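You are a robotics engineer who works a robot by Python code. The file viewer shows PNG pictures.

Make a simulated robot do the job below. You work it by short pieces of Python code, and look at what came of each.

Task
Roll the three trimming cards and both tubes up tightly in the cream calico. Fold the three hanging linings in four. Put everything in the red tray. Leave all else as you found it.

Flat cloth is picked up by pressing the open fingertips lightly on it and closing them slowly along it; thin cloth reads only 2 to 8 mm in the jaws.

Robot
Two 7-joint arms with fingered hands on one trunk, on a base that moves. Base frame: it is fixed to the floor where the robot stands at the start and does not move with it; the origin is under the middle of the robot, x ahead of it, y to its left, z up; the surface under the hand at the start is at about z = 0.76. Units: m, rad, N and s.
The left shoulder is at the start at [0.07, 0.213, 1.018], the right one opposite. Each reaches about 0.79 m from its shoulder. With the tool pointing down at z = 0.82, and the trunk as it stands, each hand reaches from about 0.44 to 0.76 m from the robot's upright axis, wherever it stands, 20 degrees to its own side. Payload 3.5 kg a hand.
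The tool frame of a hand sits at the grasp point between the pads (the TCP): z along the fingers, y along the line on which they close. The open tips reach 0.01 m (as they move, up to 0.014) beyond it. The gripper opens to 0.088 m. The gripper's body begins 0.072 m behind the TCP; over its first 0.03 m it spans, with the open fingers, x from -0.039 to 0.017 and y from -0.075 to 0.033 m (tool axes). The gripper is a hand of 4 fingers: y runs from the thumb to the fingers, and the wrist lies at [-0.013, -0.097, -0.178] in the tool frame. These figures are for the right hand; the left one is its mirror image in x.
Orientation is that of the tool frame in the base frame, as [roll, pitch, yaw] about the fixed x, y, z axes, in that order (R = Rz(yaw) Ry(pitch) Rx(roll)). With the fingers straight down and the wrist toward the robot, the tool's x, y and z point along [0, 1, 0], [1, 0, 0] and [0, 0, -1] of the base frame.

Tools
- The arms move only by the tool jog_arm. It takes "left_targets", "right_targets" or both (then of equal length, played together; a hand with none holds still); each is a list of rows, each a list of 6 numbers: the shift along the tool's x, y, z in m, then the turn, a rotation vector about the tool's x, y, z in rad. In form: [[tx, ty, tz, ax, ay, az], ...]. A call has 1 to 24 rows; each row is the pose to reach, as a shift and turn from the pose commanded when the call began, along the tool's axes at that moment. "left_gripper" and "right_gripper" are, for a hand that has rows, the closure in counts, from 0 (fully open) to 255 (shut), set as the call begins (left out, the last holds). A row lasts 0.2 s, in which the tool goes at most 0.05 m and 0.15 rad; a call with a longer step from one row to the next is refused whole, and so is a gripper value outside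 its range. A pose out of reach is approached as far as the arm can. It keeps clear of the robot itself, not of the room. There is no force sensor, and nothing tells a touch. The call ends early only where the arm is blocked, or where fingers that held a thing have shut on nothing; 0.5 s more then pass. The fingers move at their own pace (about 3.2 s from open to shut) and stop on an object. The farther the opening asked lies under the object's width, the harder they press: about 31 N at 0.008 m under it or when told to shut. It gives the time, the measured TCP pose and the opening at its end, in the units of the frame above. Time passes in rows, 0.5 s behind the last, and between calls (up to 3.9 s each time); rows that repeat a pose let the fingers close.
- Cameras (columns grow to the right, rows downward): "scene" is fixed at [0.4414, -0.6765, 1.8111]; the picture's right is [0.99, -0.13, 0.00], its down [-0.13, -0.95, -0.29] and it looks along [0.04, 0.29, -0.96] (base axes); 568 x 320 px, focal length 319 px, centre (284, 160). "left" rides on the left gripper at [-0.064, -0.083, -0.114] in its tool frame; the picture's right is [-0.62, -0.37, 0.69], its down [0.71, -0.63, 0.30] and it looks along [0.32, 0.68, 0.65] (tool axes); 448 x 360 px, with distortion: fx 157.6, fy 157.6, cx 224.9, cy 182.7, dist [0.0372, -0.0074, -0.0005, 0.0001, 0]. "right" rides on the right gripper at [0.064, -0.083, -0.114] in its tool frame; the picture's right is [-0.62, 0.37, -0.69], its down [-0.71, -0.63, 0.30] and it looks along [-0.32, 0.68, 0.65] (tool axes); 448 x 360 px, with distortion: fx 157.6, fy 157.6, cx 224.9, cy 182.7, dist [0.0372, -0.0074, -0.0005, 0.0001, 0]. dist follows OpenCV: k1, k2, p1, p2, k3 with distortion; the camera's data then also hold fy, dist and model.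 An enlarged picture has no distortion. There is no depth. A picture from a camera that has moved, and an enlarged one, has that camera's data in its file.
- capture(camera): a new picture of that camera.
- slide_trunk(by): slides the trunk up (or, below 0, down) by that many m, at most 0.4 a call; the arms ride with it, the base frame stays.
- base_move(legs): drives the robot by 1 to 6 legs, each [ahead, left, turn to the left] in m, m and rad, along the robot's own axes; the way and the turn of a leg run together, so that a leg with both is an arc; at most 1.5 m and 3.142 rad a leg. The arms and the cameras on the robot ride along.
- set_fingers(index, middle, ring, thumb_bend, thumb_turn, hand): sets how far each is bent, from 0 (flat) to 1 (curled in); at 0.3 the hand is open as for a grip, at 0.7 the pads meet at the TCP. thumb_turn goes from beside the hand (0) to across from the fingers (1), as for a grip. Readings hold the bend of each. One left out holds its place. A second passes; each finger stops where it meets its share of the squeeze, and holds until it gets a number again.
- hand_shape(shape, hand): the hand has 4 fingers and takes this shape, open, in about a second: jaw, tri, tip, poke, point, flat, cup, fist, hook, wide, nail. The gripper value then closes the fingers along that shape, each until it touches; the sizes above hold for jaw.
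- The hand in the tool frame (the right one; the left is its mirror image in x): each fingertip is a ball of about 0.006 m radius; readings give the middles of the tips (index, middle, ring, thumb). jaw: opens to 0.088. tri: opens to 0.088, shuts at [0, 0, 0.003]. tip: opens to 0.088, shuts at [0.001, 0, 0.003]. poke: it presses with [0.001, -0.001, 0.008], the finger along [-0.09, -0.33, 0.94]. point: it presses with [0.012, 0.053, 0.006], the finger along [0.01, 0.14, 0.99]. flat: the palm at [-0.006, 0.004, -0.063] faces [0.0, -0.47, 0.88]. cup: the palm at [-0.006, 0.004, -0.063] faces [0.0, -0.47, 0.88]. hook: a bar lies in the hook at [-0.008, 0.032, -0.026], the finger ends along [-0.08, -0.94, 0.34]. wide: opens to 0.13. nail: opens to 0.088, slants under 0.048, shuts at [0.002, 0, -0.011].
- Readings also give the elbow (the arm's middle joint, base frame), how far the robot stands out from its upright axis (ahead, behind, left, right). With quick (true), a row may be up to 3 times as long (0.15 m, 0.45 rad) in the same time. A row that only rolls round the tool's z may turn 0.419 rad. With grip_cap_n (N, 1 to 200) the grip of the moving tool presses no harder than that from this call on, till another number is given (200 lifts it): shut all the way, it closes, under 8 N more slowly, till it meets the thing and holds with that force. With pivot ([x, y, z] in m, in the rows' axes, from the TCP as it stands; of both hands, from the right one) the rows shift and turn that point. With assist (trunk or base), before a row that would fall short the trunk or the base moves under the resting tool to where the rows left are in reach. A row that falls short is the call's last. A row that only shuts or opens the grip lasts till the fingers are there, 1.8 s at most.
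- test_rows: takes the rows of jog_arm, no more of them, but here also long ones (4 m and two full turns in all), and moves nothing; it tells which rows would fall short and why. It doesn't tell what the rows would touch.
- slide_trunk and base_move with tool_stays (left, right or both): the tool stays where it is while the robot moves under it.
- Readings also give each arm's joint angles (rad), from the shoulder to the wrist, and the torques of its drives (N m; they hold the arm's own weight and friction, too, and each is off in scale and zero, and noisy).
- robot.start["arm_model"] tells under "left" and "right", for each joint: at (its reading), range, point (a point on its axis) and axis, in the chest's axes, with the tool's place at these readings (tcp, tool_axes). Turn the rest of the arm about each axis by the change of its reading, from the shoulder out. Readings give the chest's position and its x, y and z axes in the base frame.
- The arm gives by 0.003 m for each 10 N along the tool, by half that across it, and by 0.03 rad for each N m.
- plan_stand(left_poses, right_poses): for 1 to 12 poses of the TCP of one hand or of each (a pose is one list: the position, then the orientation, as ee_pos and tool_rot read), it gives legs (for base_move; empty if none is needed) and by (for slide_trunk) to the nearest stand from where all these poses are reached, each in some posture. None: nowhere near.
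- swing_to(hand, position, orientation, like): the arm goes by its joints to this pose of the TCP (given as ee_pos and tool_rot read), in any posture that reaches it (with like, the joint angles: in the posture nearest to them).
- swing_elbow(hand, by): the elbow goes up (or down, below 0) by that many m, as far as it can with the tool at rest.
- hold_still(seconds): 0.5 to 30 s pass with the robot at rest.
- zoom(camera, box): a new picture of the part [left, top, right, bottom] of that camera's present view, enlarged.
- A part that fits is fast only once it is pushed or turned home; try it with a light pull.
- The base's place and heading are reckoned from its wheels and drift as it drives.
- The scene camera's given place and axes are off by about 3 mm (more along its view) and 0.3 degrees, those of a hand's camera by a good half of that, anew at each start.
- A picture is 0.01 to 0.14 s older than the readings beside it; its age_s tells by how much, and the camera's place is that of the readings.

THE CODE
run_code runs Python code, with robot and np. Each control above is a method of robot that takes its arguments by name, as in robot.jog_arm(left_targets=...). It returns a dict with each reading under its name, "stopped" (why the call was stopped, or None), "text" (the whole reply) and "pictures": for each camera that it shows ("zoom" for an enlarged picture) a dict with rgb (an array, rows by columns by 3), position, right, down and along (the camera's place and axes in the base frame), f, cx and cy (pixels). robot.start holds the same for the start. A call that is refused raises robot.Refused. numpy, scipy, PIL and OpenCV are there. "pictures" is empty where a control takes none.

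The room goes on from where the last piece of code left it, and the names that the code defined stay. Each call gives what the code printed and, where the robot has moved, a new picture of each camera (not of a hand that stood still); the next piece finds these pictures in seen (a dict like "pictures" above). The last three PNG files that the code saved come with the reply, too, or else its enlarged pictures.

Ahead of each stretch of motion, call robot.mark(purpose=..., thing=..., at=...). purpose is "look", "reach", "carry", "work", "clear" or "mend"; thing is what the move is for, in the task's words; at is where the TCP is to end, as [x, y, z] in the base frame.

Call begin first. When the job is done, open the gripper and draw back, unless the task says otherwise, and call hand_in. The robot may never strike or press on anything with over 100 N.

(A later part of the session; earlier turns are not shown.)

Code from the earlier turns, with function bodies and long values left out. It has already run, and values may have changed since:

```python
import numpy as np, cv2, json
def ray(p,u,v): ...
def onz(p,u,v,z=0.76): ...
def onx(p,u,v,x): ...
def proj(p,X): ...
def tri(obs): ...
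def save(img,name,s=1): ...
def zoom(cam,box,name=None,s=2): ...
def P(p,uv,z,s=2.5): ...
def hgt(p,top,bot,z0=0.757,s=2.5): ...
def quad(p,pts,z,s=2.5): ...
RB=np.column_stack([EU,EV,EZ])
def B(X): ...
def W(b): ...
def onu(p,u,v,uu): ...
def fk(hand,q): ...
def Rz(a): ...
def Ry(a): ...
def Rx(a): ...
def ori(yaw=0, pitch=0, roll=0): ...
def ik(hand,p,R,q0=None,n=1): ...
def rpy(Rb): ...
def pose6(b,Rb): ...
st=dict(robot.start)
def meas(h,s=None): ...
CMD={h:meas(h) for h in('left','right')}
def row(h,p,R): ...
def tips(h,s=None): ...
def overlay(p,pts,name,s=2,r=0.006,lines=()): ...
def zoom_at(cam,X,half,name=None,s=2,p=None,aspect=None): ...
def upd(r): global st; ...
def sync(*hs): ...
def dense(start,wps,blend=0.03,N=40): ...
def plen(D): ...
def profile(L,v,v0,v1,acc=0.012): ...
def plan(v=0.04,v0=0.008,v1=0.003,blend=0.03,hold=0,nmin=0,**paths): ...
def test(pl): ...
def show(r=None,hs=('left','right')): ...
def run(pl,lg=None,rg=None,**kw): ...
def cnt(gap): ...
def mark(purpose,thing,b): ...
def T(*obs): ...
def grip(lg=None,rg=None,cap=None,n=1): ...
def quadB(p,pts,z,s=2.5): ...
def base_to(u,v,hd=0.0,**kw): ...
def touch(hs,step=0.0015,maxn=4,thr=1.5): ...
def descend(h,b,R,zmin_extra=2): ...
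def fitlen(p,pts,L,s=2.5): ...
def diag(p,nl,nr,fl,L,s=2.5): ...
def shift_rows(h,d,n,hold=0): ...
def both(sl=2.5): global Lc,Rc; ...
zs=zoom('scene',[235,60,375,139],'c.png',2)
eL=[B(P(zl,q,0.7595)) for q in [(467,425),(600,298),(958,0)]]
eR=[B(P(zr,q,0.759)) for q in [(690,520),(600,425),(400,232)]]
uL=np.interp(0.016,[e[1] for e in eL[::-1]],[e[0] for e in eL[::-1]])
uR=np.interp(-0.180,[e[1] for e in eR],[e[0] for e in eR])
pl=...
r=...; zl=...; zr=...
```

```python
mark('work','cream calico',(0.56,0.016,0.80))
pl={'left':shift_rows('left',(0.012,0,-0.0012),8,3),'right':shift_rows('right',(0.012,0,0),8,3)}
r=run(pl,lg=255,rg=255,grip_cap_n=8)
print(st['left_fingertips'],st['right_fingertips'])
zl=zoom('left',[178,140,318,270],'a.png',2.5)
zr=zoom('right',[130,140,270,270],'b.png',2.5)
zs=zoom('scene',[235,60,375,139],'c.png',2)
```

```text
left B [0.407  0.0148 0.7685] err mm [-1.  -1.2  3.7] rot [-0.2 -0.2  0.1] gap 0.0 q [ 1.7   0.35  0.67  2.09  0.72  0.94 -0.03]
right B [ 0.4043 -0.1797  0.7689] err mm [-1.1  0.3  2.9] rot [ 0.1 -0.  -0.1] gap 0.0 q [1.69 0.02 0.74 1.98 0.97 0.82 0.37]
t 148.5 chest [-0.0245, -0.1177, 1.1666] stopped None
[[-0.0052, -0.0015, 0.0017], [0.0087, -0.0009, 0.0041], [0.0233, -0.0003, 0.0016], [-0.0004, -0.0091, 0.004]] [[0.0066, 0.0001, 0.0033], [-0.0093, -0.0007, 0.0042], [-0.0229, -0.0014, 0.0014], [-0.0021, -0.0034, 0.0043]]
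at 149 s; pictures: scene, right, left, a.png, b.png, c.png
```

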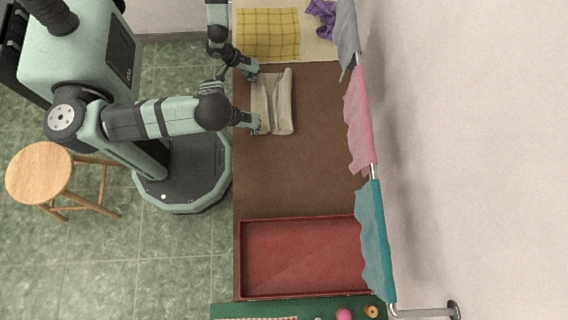

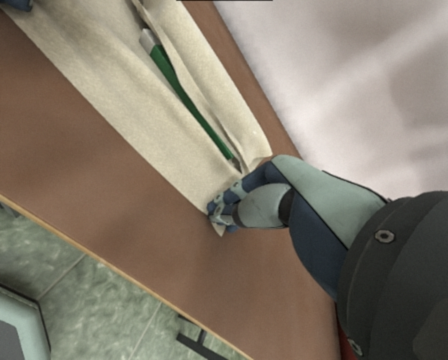

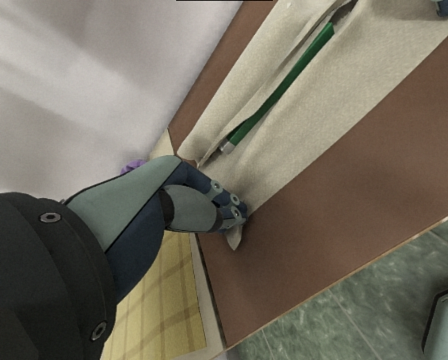

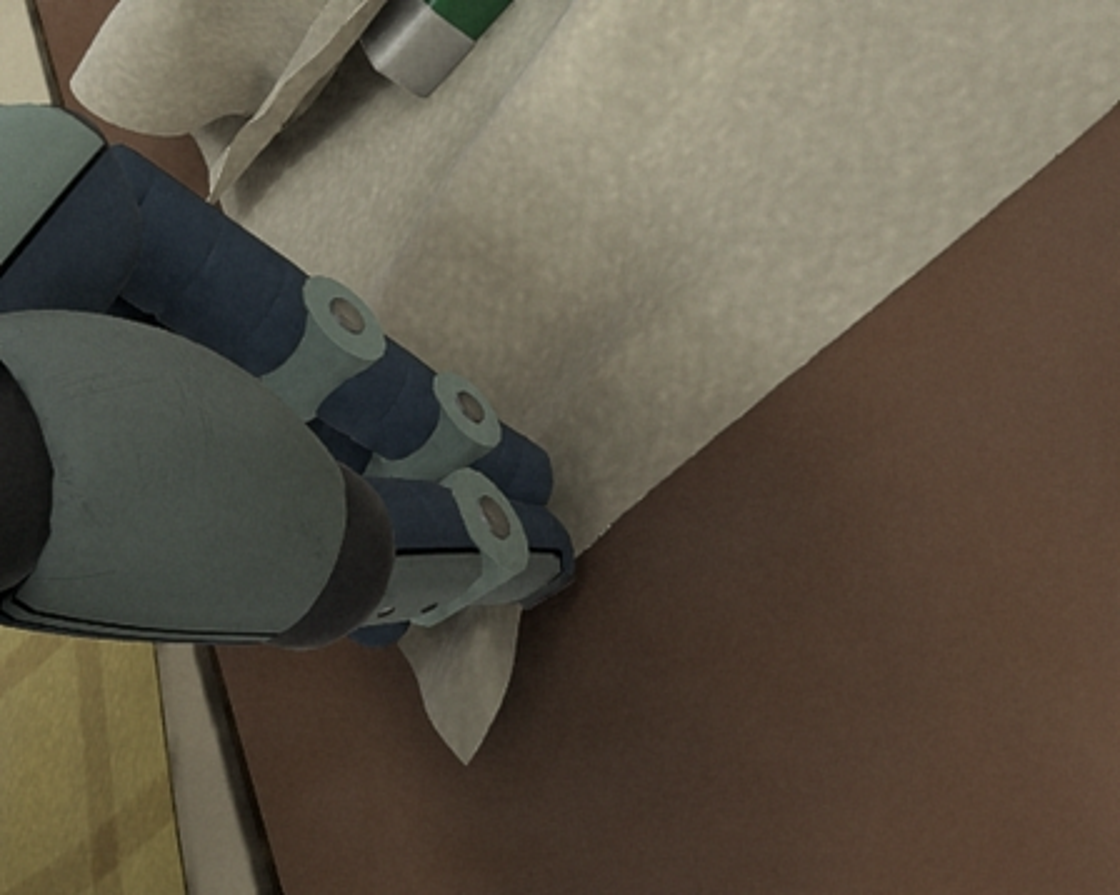

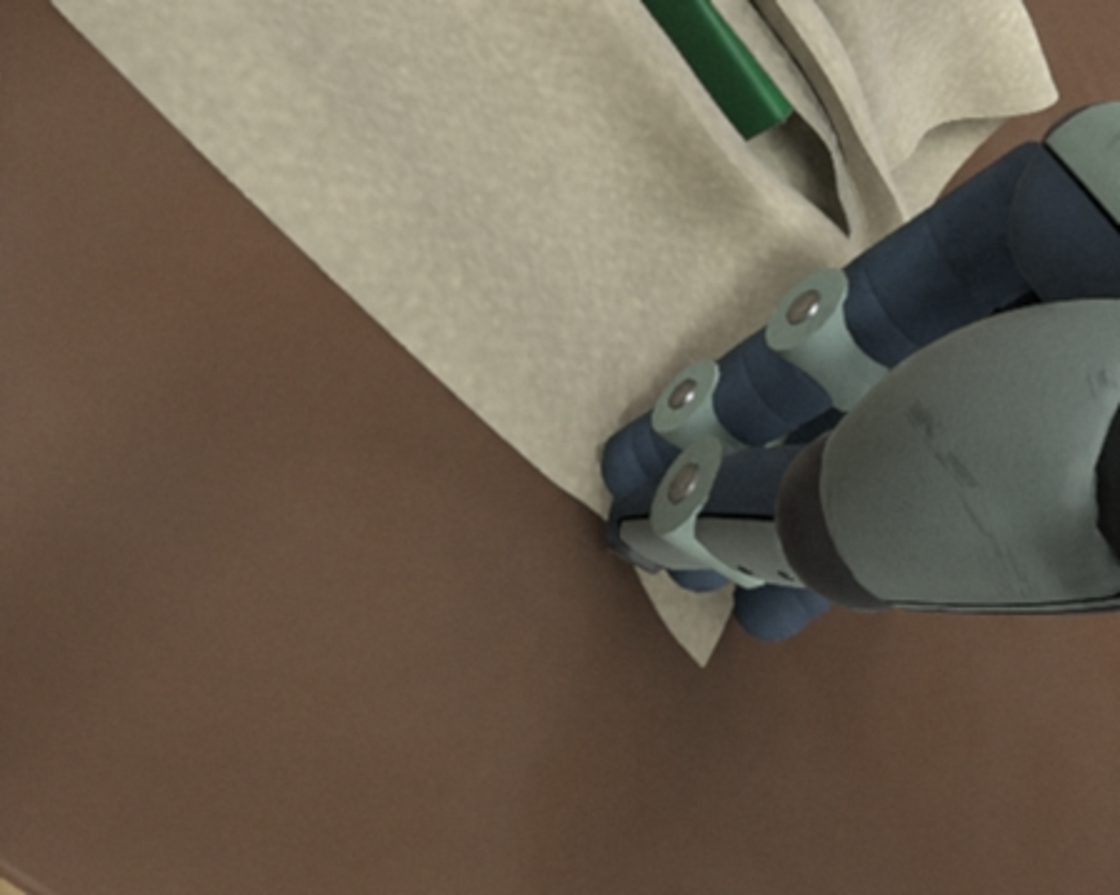

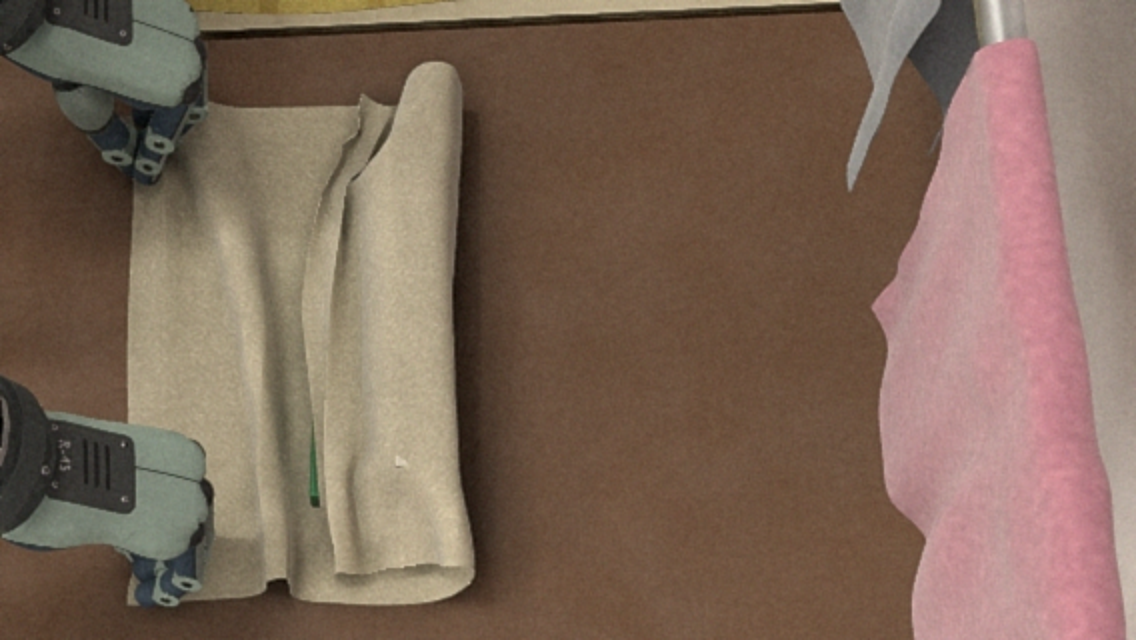

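```python
pl={'left':shift_rows('left',(-0.004,0,0.022),4),'right':shift_rows('right',(-0.004,0,0.021),4)}
r=run(pl)
print(st['left_fingertips'],st['right_fingertips'])
zl=zoom('left',[178,140,318,270],'a.png',2.5)
zr=zoom('right',[130,140,270,270],'b.png',2.5)
zs=zoom('scene',[235,60,375,139],'c.png',2)
```

```text
left B [0.4032 0.0165 0.7877] err mm [-0.9  0.5  0.9] rot [-0.2 -0.2  0.1] gap 0.0 q [1.75 0.36 0.69 2.15 0.81 0.93 0.06]
right B [ 0.4011 -0.1796  0.7876] err mm [-0.3  0.4  0.6] rot [ 0.1 -0.  -0.1] gap 0.0 q [1.74 0.02 0.77 2.04 1.04 0.8  0.44]
t 150.3 chest [-0.0224, -0.1174, 1.1666] stopped None
[[-0.0056, 0.0026, 0.0045], [0.0089, 0.0026, 0.0035], [0.0221, 0.0015, 0.0018], [-0.0004, -0.0049, 0.0025]] [[0.0053, 0.0007, 0.0028], [-0.0099, 0.0027, 0.004], [-0.0233, 0.0015, 0.001], [-0.0003, -0.005, 0.004]]
at 152 s; pictures: scene, right, left, a.png, b.png, c.png
```

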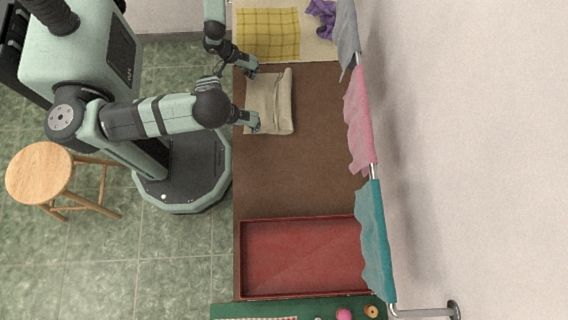

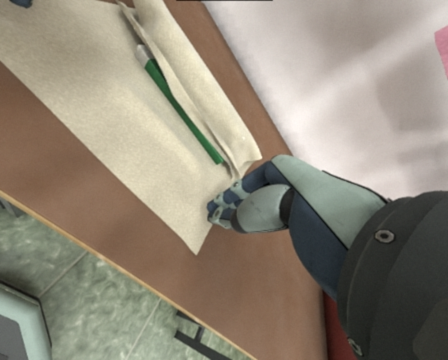

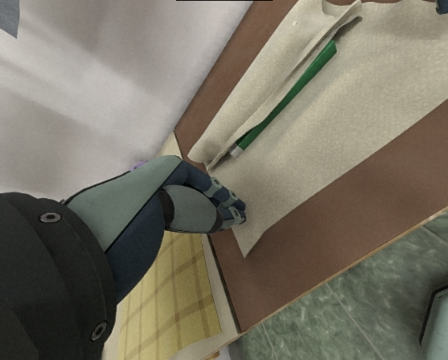

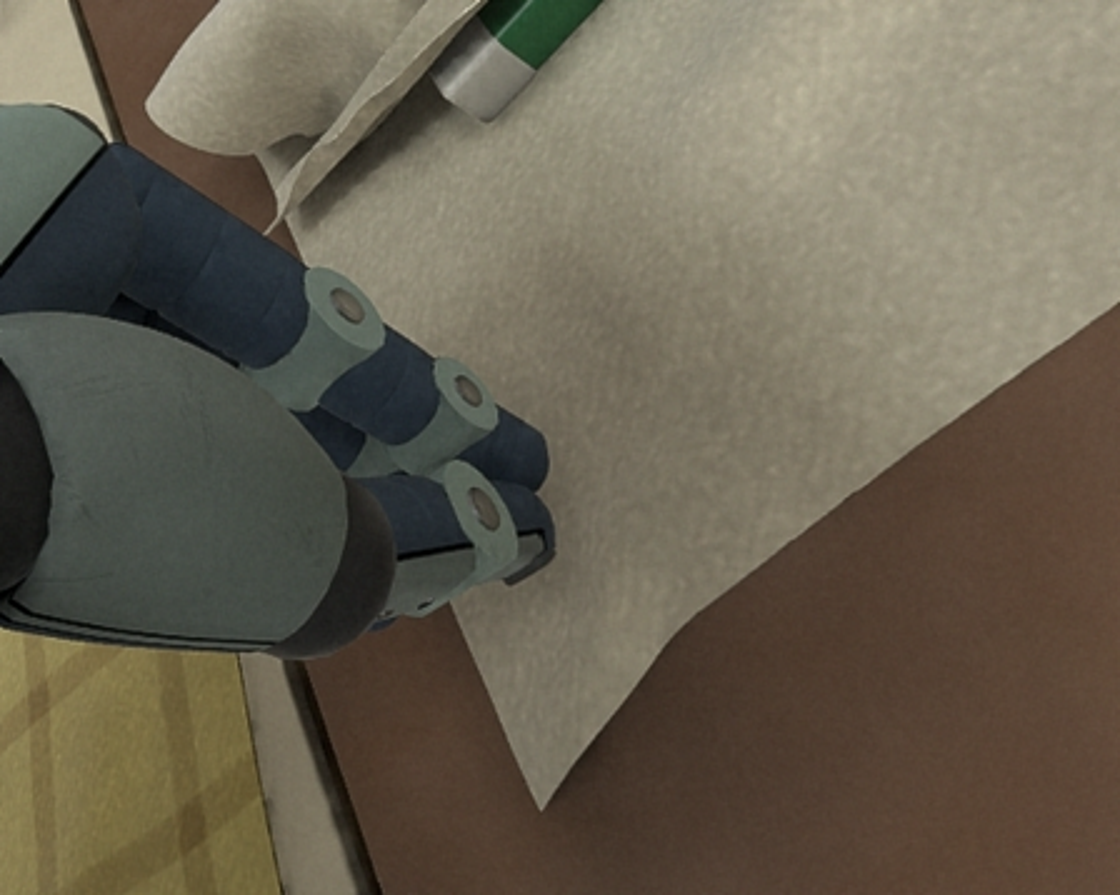

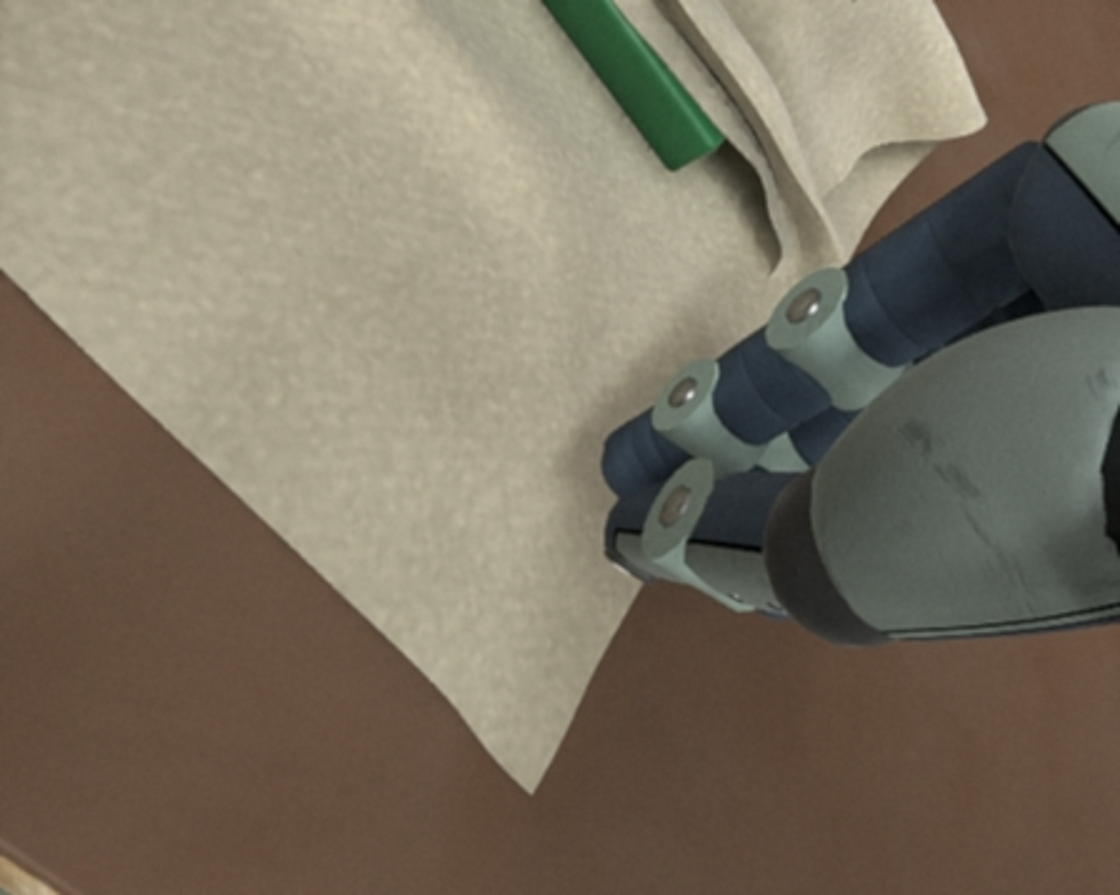

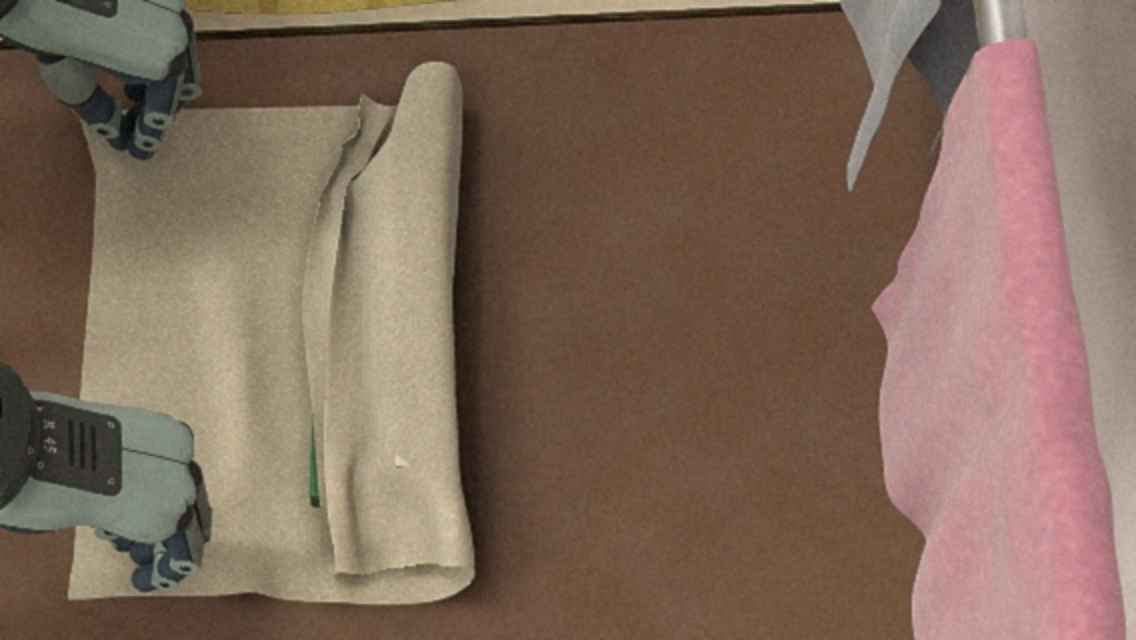

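```python
eL=[B(P(zl,q,0.760)) for q in [(542,810),(675,635),(1120,303)]];eR=[B(P(zr,q,0.759)) for q in [(532,794),(440,690),(0,270)]];print(eL,eR)
uL=0.380;uR=0.372
uL=eL[1][0];uR=eR[1][0]
mark('mend','cream calico',(uL+0.03,0.014,0.767))
pl=plan(v=0.005,v1=0.0015,left=[((uL+0.031,0.014,0.783),ori(0,-0.6),0.003),((uL+0.031,0.014,0.7658),ori(0,-0.6))],right=[((uR+0.031,-0.176,0.783),ori(0,-0.6),0.003),((uR+0.031,-0.176,0.7668),ori(0,-0.6))])
for h in pl: pl[h]=[CMD[h]]*4+pl[h]
r=run(pl,lg=cnt(0.04),rg=cnt(0.04));print(st['left_joint torques'],st['right_joint torques']);print(st['left_fingertips'],st['right_fingertips'])
zl=zoom('left',[178,150,318,290],'a.png',2.5)
zr=zoom('right',[130,150,270,290],'b.png',2.5)
```

```text
[array([0.3747, 0.0462, 0.76  ]), array([0.3814, 0.0134, 0.76  ]), array([ 0.3764, -0.057 ,  0.76  ])] [array([ 0.3695, -0.1979,  0.759 ]), array([ 0.3724, -0.1773,  0.759 ]), array([ 0.3768, -0.1009,  0.759 ])]
left B [0.4118 0.0135 0.7674] err mm [-0.6 -0.5  1.6] rot [-0.1 -0.2 -0. ] gap 0.0388 q [ 1.71  0.35  0.67  2.06  0.71  0.88 -0.04]
right B [ 0.4031 -0.1757  0.7684] err mm [-0.3  0.3  1.6] rot [ 0.1 -0.3 -0.1] gap 0.0394 q [1.69 0.02 0.74 1.97 0.97 0.79 0.36]
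t 154.7 chest [-0.0229, -0.1175, 1.1667] stopped None
[10.3, 0.76, 2.15, -0.32, -0.02, -0.04, -0.05] [12.14, 0.5, 2.88, -0.08, 0.08, 0.16, -0.04]
[[-0.0054, 0.0261, 0.003], [0.0096, 0.0262, 0.0021], [0.0229, 0.026, 0.0009], [0.001, -0.0271, 0.003]] [[0.0051, 0.0256, 0.003], [-0.0087, 0.0253, 0.0039], [-0.0233, 0.0265, -0.0005], [-0.0002, -0.0267, 0.0034]]
at 155 s; pictures: scene, right, left, a.png, b.png
```

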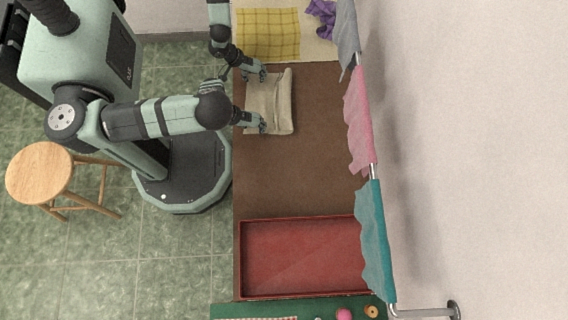

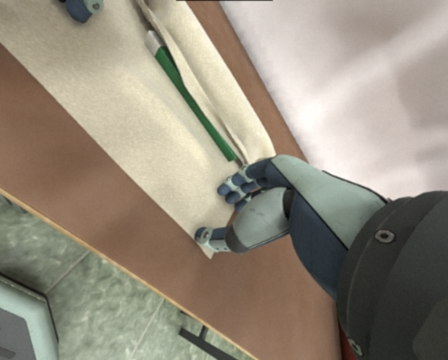

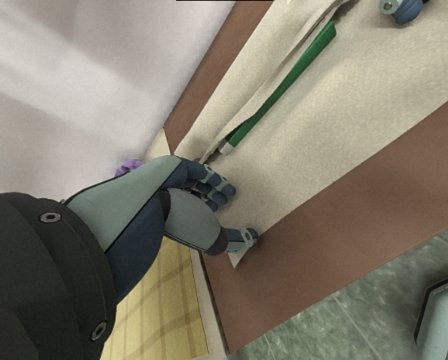

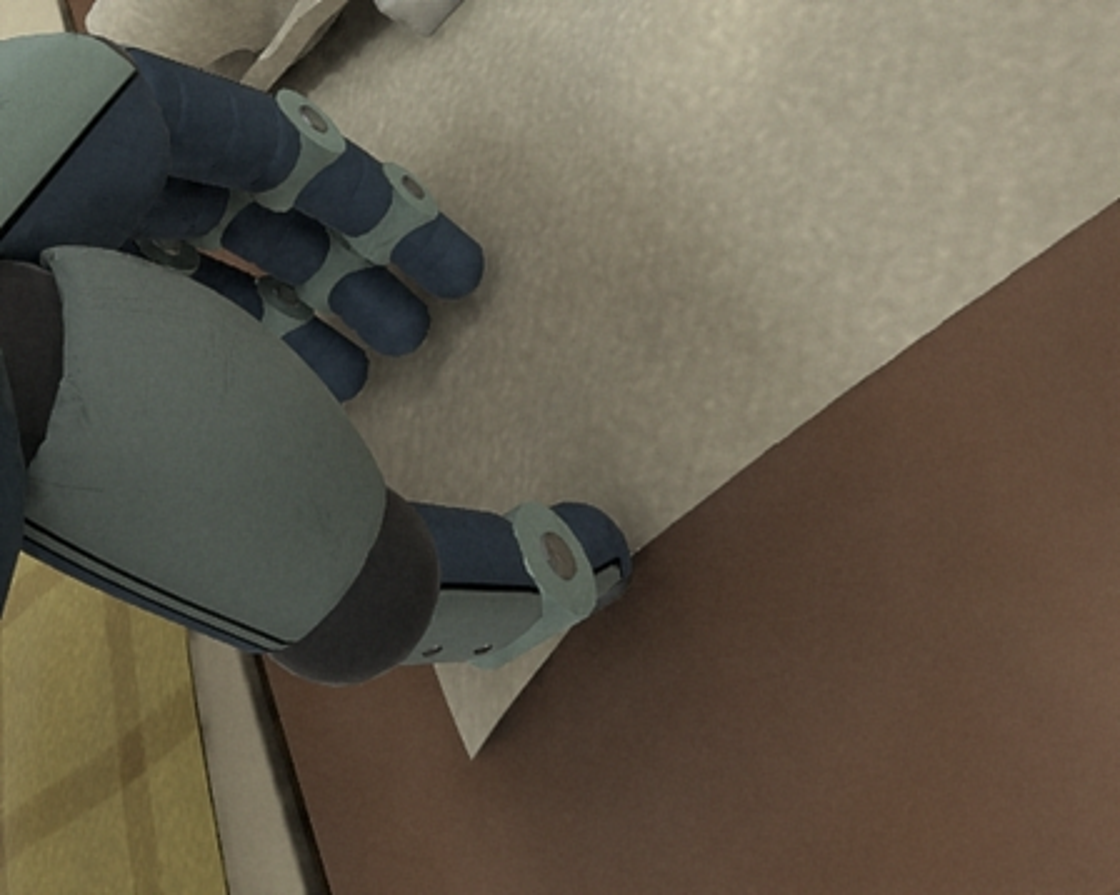

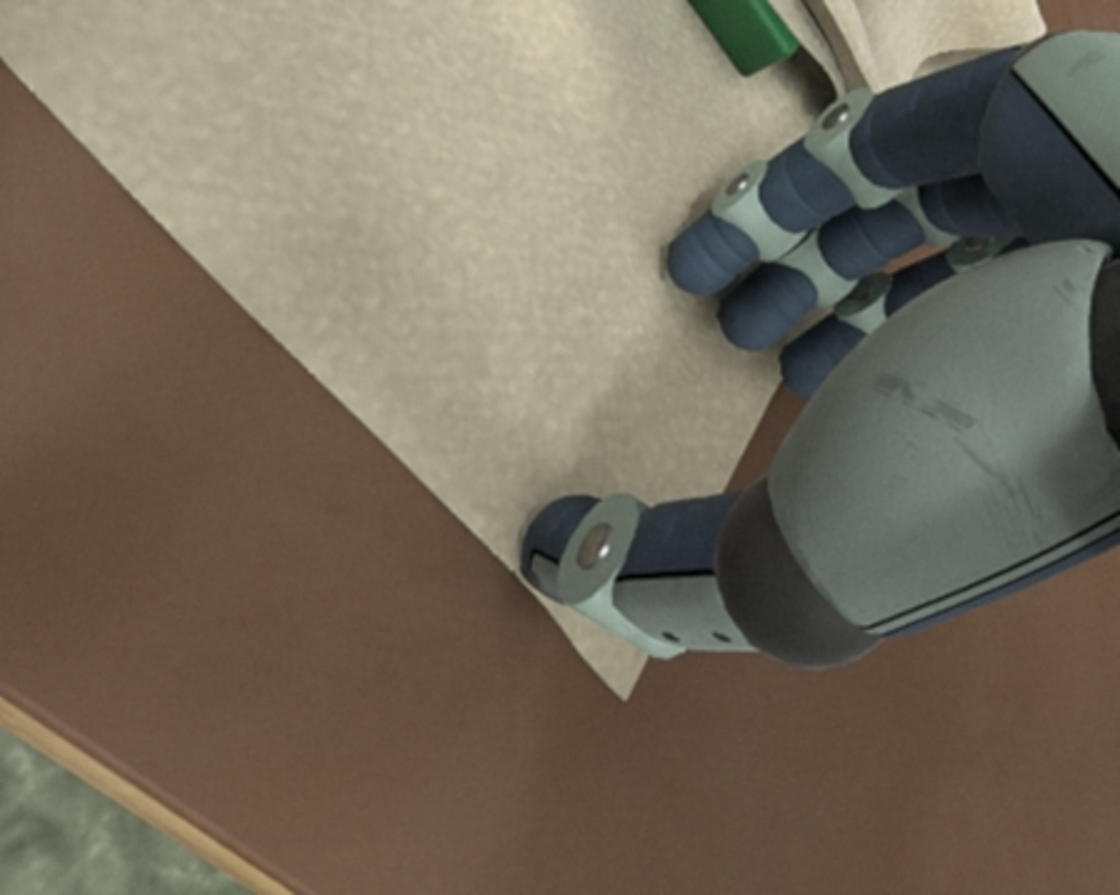

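```python
mark('work','cream calico',(0.56,0.014,0.80))
pl={'left':shift_rows('left',(0,0,-0.001),1,7),'right':shift_rows('right',(0,0,-0.001),1,7)}
r=run(pl,lg=cnt(0.018),rg=cnt(0.018),grip_cap_n=6)
print(st['left_fingertips'],st['right_fingertips'])
zl=zoom('left',[178,140,318,270],'a.png',2.5)
zr=zoom('right',[130,140,270,270],'b.png',2.5)
zs=zoom('scene',[235,60,375,139],'c.png',2)
```

```text
left B [0.411  0.0133 0.7672] err mm [-1.4 -0.7  2.4] rot [-0.1 -0.2  0.1] gap 0.0136 q [ 1.7   0.35  0.67  2.06  0.71  0.88 -0.04]
right B [ 0.4026 -0.1759  0.7684] err mm [-0.8  0.1  2.6] rot [ 0.1 -0.4 -0.2] gap 0.0173 q [1.69 0.02 0.74 1.97 0.97 0.79 0.36]
t 156.8 chest [-0.0238, -0.1176, 1.1668] stopped None
[[-0.0055, 0.011, 0.0031], [0.0096, 0.0118, 0.0033], [0.0239, 0.0077, 0.0017], [0.0004, -0.0111, 0.0024]] [[0.0051, 0.0129, 0.0021], [-0.0099, 0.015, 0.0028], [-0.023, 0.0156, 0.0], [-0.0003, -0.0135, 0.0025]]
at 157 s; pictures: scene, right, left, a.png, b.png, c.png
```

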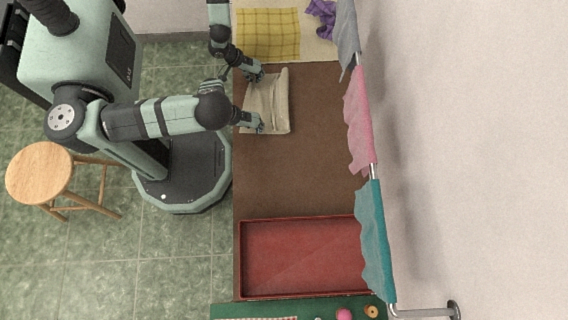

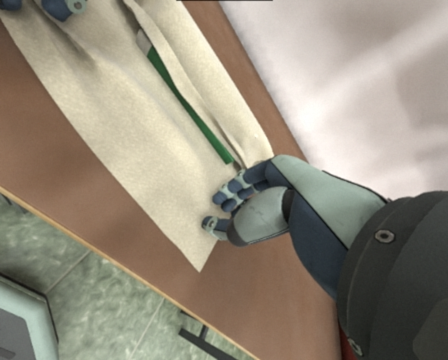

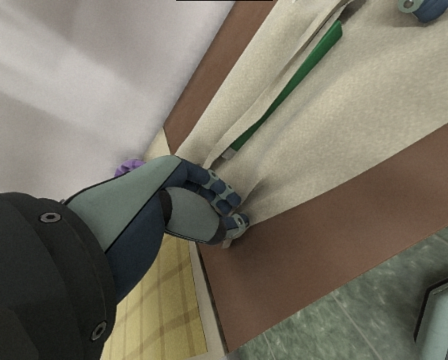

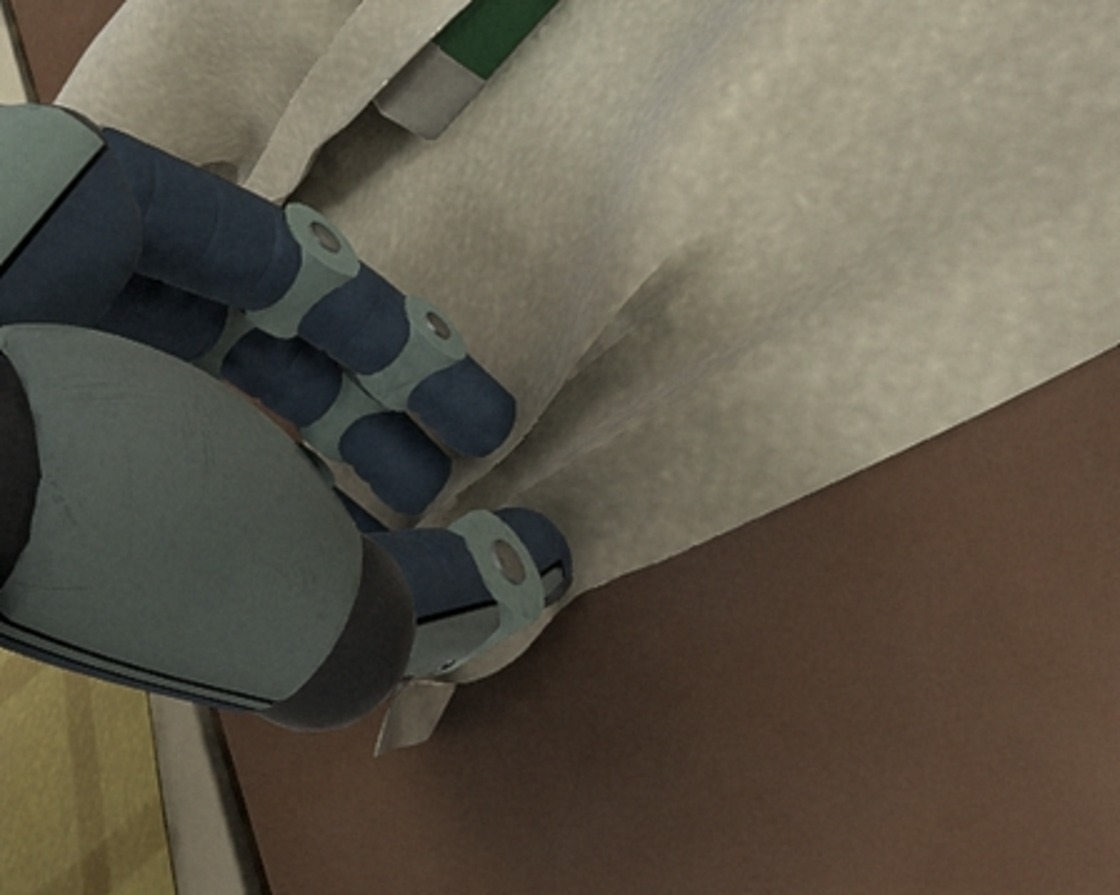

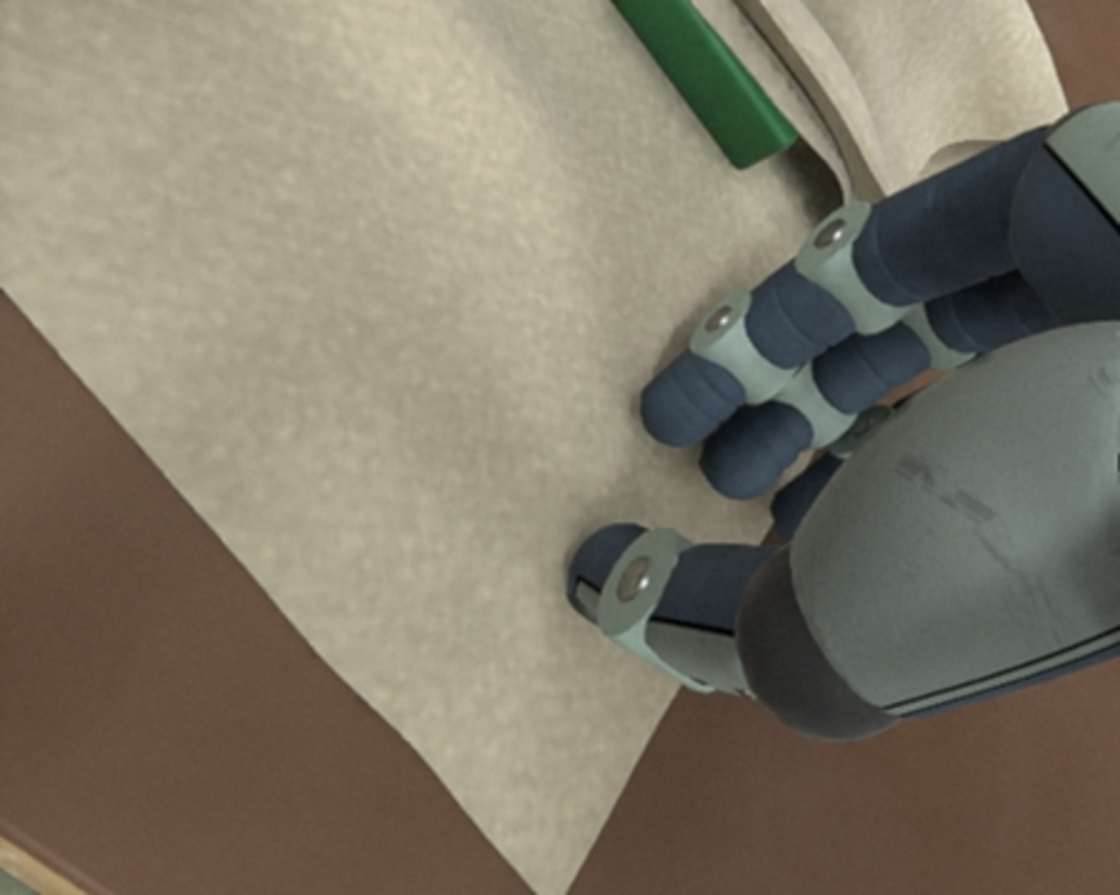

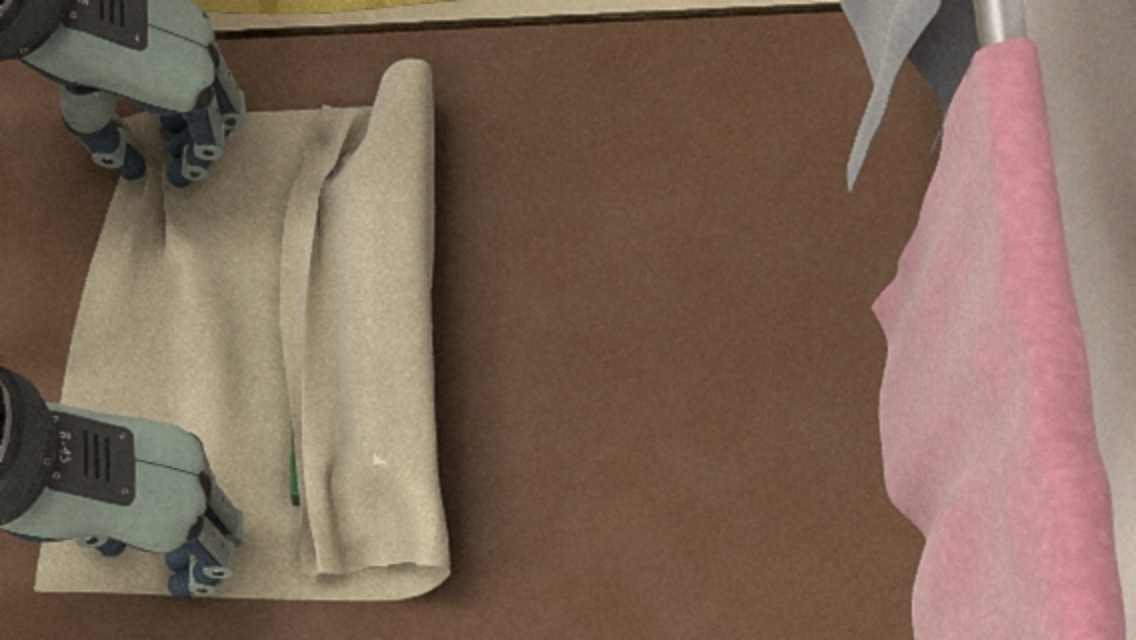

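```python
eR=[B(P(zr,q,0.759)) for q in [(550,895),(410,745),(0,288)]];print(eR);uR=eR[1][0]
p,R=CMD['right'];b=B(p)
rows_r=[(W((b[0]-0.002,b[1],0.773)),RB@ori(0,0.2))]+[(W((b[0]+(uR+0.031-b[0])*t,-0.175,0.773)),RB@ori(0,0.2)) for t in (0.3,0.6,0.9,1,1)]+[(W((uR+0.031,-0.175,z)),RB@ori(0,0.2)) for z in (0.770,0.7675,0.7655)]
pl={'left':[CMD['left']]*len(rows_r),'right':rows_r}
r=run({'right':rows_r[:1]})
pl={'left':[CMD['left']]*8,'right':rows_r[1:]}
r=run(pl,lg=255,rg=cnt(0.04),grip_cap_n=7)
print(st['left_fingertips'],st['right_fingertips'])
r=run({'right':[CMD['right']]*6},rg=cnt(0.018),grip_cap_n=7)
zl=zoom('left',[178,140,318,270],'a.png',2.5)
zr=zoom('right',[130,140,270,270],'b.png',2.5)
zs=zoom('scene',[235,60,375,139],'c.png',2)
```

```text
[array([ 0.3554, -0.1919,  0.759 ]), array([ 0.3587, -0.1657,  0.759 ]), array([ 0.368 , -0.1001,  0.759 ])]
!! time_s: 157.6
left_ee_pos: [0.4107, -0.0214, 0.7676]
left_tool_rot: [-3.131, 0.002, 1.487]
left_finger_gap: 0.0143
left_shape: jaw
left_bend: [0.66, 0.64, 0.69, 0.64, 1.0]
left_fingertips: [[-0.0055, 0.011, 0.0031], [0.0096, 0.0118, 0.0033], [0.0226, 0.007, 0.0009], [0.0002, -0.0115, 0.0023]]
left_joint angles: [1.709, 0.351, 0.672, 2.065, 0.714, 0.88, -0.038]
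left_joint torques: [11.77, 0.39, 3.17, -0.05, 0.01, 0.22, 0.03]
left_elbow: [0.352, 0.1479, 1.1831]
right_ee_pos: [0.3858, -0.2092, 0.7692]
right_tool_rot: [-3.136, -0.002, 1.483]
right_finger_gap: 0.018
right_shape: jaw
right_bend: [0.6, 0.62, 0.61, 0.62, 1.0]
right_fingertips: [[0.0046, 0.0159, 0.0039], [-0.0099, 0.015, 0.0028], [-0.0231, 0.0159, -0.0003], [-0.0009, -0.0163, 0.0019]]
right_joint angles: [1.693, 0.016, 0.747, 1.976, 0.976, 0.791, 0.37]
right_joint torques: [12.45, -0.09, 2.85, 0.06, 0.24, 0.09, 0.0]
right_elbow: 
right B [ 0.4023 -0.1755  0.7692] err mm [0. 0. 0.] rot [0. 0. 0.] gap 0.018 q [1.69 0.02 0.75 1.98 0.98 0.79 0.37]
t 157.6 chest [-0.0229, -0.1173, 1.1666] stopped stopped in row 1 (right hand): the held thing left the tool; the commanded pose is now the measured one
left B [0.4115 0.0131 0.7676] err mm [-0.9 -0.9  2.8] rot [-0.1 -0.1  0.1] gap 0.0066 q [ 1.71  0.35  0.67  2.06  0.71  0.88 -0.04]
right B [ 0.3907 -0.1753  0.7682] err mm [ 1.  -0.3  2.7] rot [ 0.2 -0.2 -0.1] gap 0.0398 q [ 1.68 -0.01  0.74  2.    1.03  0.83  0.45]
t 159.5 chest [-0.0234, -0.1174, 1.1669] stopped None
[[-0.0051, 0.0065, 0.0021], [0.0096, 0.0074, 0.0023], [0.023, 0.0037, 0.0018], [-0.0009, -0.0024, -0.0001]] [[0.0052, 0.0262, 0.0046], [-0.0093, 0.0261, 0.0037], [-0.0235, 0.0264, 0.0011], [-0.0002, -0.0268, 0.0021]]
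right B [ 0.391  -0.1749  0.7674] err mm [1.3 0.1 1.9] rot [ 0.2 -0.2 -0.1] gap 0.016 q [ 1.68 -0.01  0.74  2.    1.03  0.83  0.45]
t 162.0 chest [-0.0232, -0.1173, 1.1667] stopped None
at 162 s; pictures: scene, right, left, a.png, b.png, c.png
```

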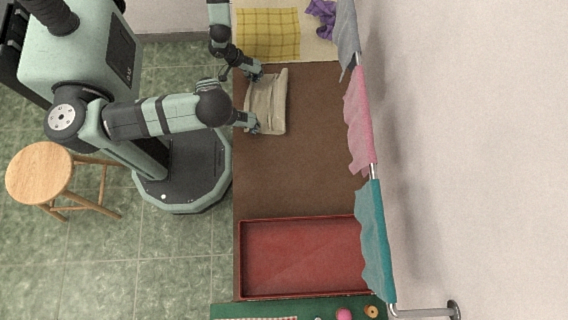

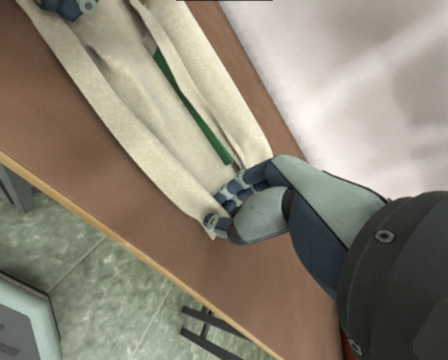

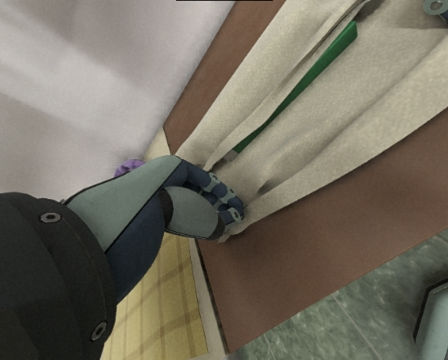

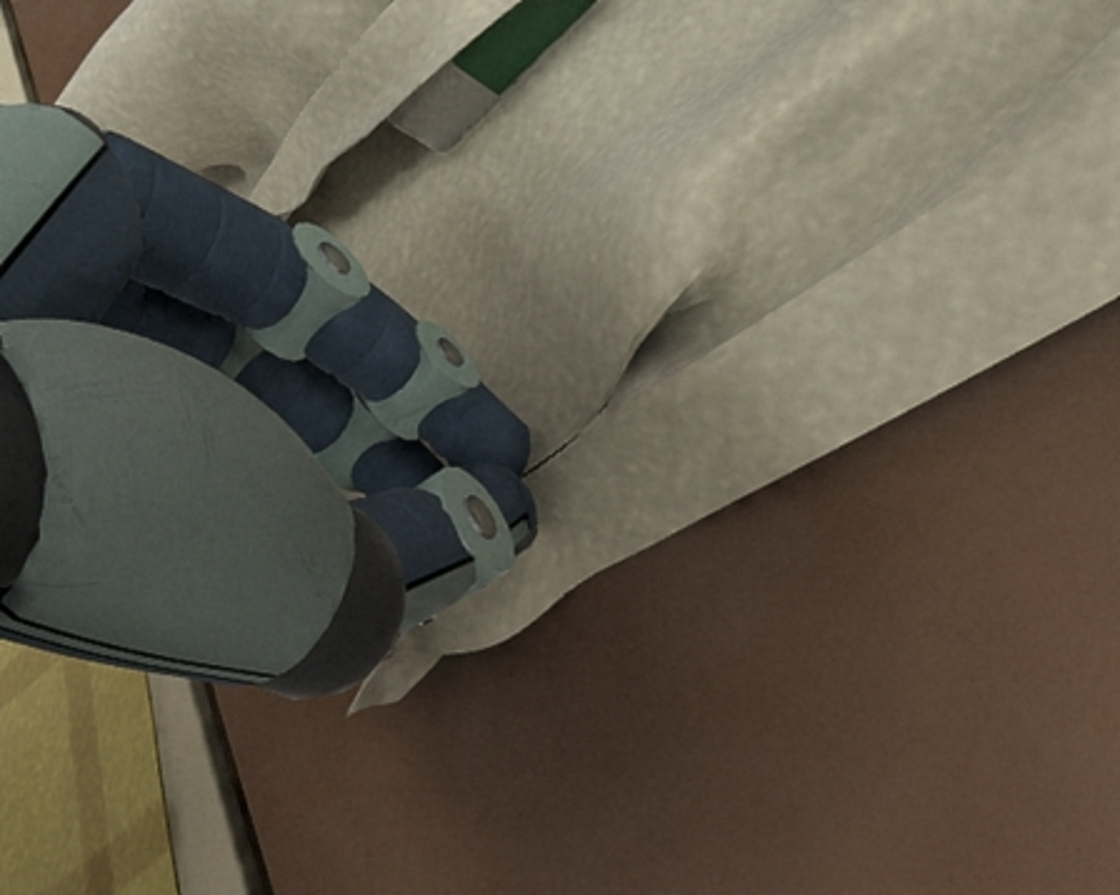

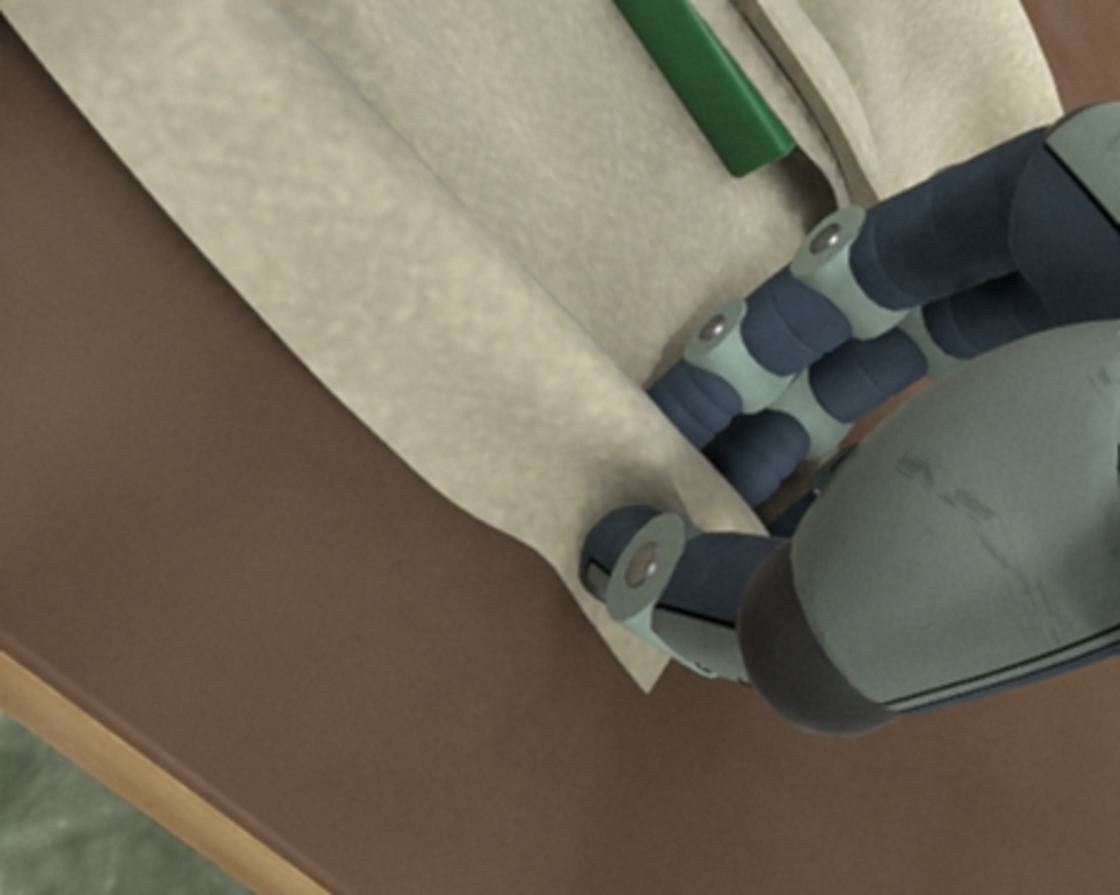

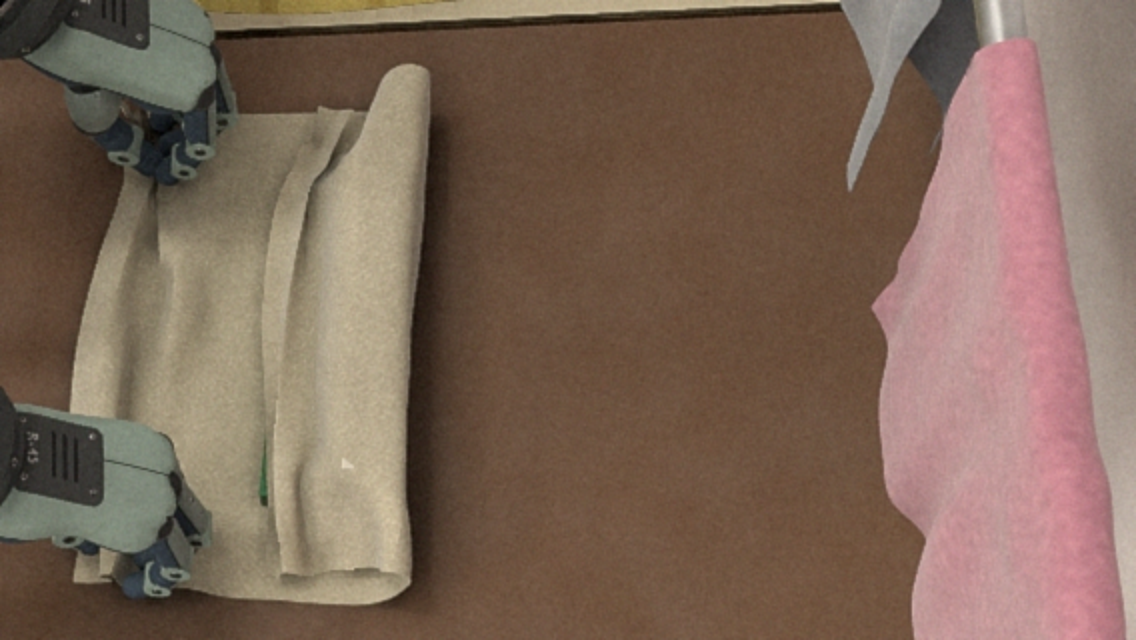

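```python
r=run({'right':shift_rows('right',(0.004,0,0.0005),3,4)},rg=255,grip_cap_n=7);print(st['right_fingertips'])
pl={'left':shift_rows('left',(0.002,0,0.022),4),'right':shift_rows('right',(0.002,0,0.021),4)}
r=run(pl)
print(st['left_fingertips'],st['right_fingertips'])
zl=zoom('left',[178,140,318,270],'a.png',2.5)
zr=zoom('right',[130,140,270,270],'b.png',2.5)
zs=zoom('scene',[235,60,375,139],'c.png',2)
```

```text
right B [ 0.3946 -0.175   0.7672] err mm [ 0.9 -0.   1.2] rot [ 0.1 -0.2 -0.1] gap 0.0078 q [ 1.68 -0.01  0.74  1.99  1.01  0.82  0.43]
t 163.9 chest [-0.023, -0.1174, 1.1667] stopped None
[[0.0054, 0.0057, 0.0019], [-0.0092, 0.0065, 0.0028], [-0.0239, 0.0034, 0.0003], [0.0011, -0.0054, 0.001]]
!! time_s: 165.2
left_ee_pos: [0.4133, -0.0219, 0.7886]
left_tool_rot: [-3.131, 0.002, 1.487]
left_finger_gap: 0.0
left_shape: jaw
left_bend: [0.69, 0.71, 0.71, 0.7, 1.0]
left_fingertips: [[-0.0059, 0.004, 0.0049], [0.0092, 0.0024, 0.0031], [0.0237, 0.0018, 0.0], [-0.0005, -0.0029, 0.0028]]
left_joint angles: [1.772, 0.36, 0.696, 2.112, 0.777, 0.845, 0.012]
left_joint torques: [12.53, -0.48, 3.43, -0.25, -0.03, 0.35, 0.05]
left_elbow: [0.35, 0.1501, 1.2008]
right_ee_pos: [0.3796, -0.2084, 0.786]
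right_tool_rot: [3.138, -0.002, 1.484]
right_finger_gap: 0.0075
right_shape: jaw
right_bend: [0.7, 0.7, 0.71, 0.67, 1.0]
right_fingertips: [[0.0054, 0.0057, 0.0019], [-0.0092, 0.0065, 0.0028], [-0.0231, 0.0041, -0.0005], [0.0006, -0.0048, -0.0005]]
right_joint angles: [1.737, 0.005, 0.77, 2.04, 1.044, 0.782, 0.456]
right_joint torques: [13.27, 0.75, 3.34, -0.07, 0.24, 0.28, -0.02]
right_elbow: [0.32
left B [0.4137 0.0135 0.7886] err mm [0. 0. 0.] rot [0. 0. 0.] gap 0.0 q [1.77 0.36 0.7  2.11 0.78 0.84 0.01]
right B [ 0.396  -0.1752  0.786 ] err mm [0. 0. 0.] rot [0. 0. 0.] gap 0.0075 q [1.74 0.   0.77 2.04 1.04 0.78 0.46]
t 165.2 chest [-0.0224, -0.1174, 1.1665] stopped stopped in row 4 (left hand): the held thing left the tool; the commanded pose is now the measured one
[[-0.0059, 0.004, 0.0049], [0.0092, 0.0024, 0.0031], [0.0237, 0.0018, 0.0], [-0.0005, -0.0029, 0.0028]] [[0.0054, 0.0057, 0.0019], [-0.0092, 0.0065, 0.0028], [-0.0231, 0.0041, -0.0005], [0.0006, -0.0048, -0.0005]]
at 166 s; pictures: scene, right, left, a.png, b.png, c.png
```

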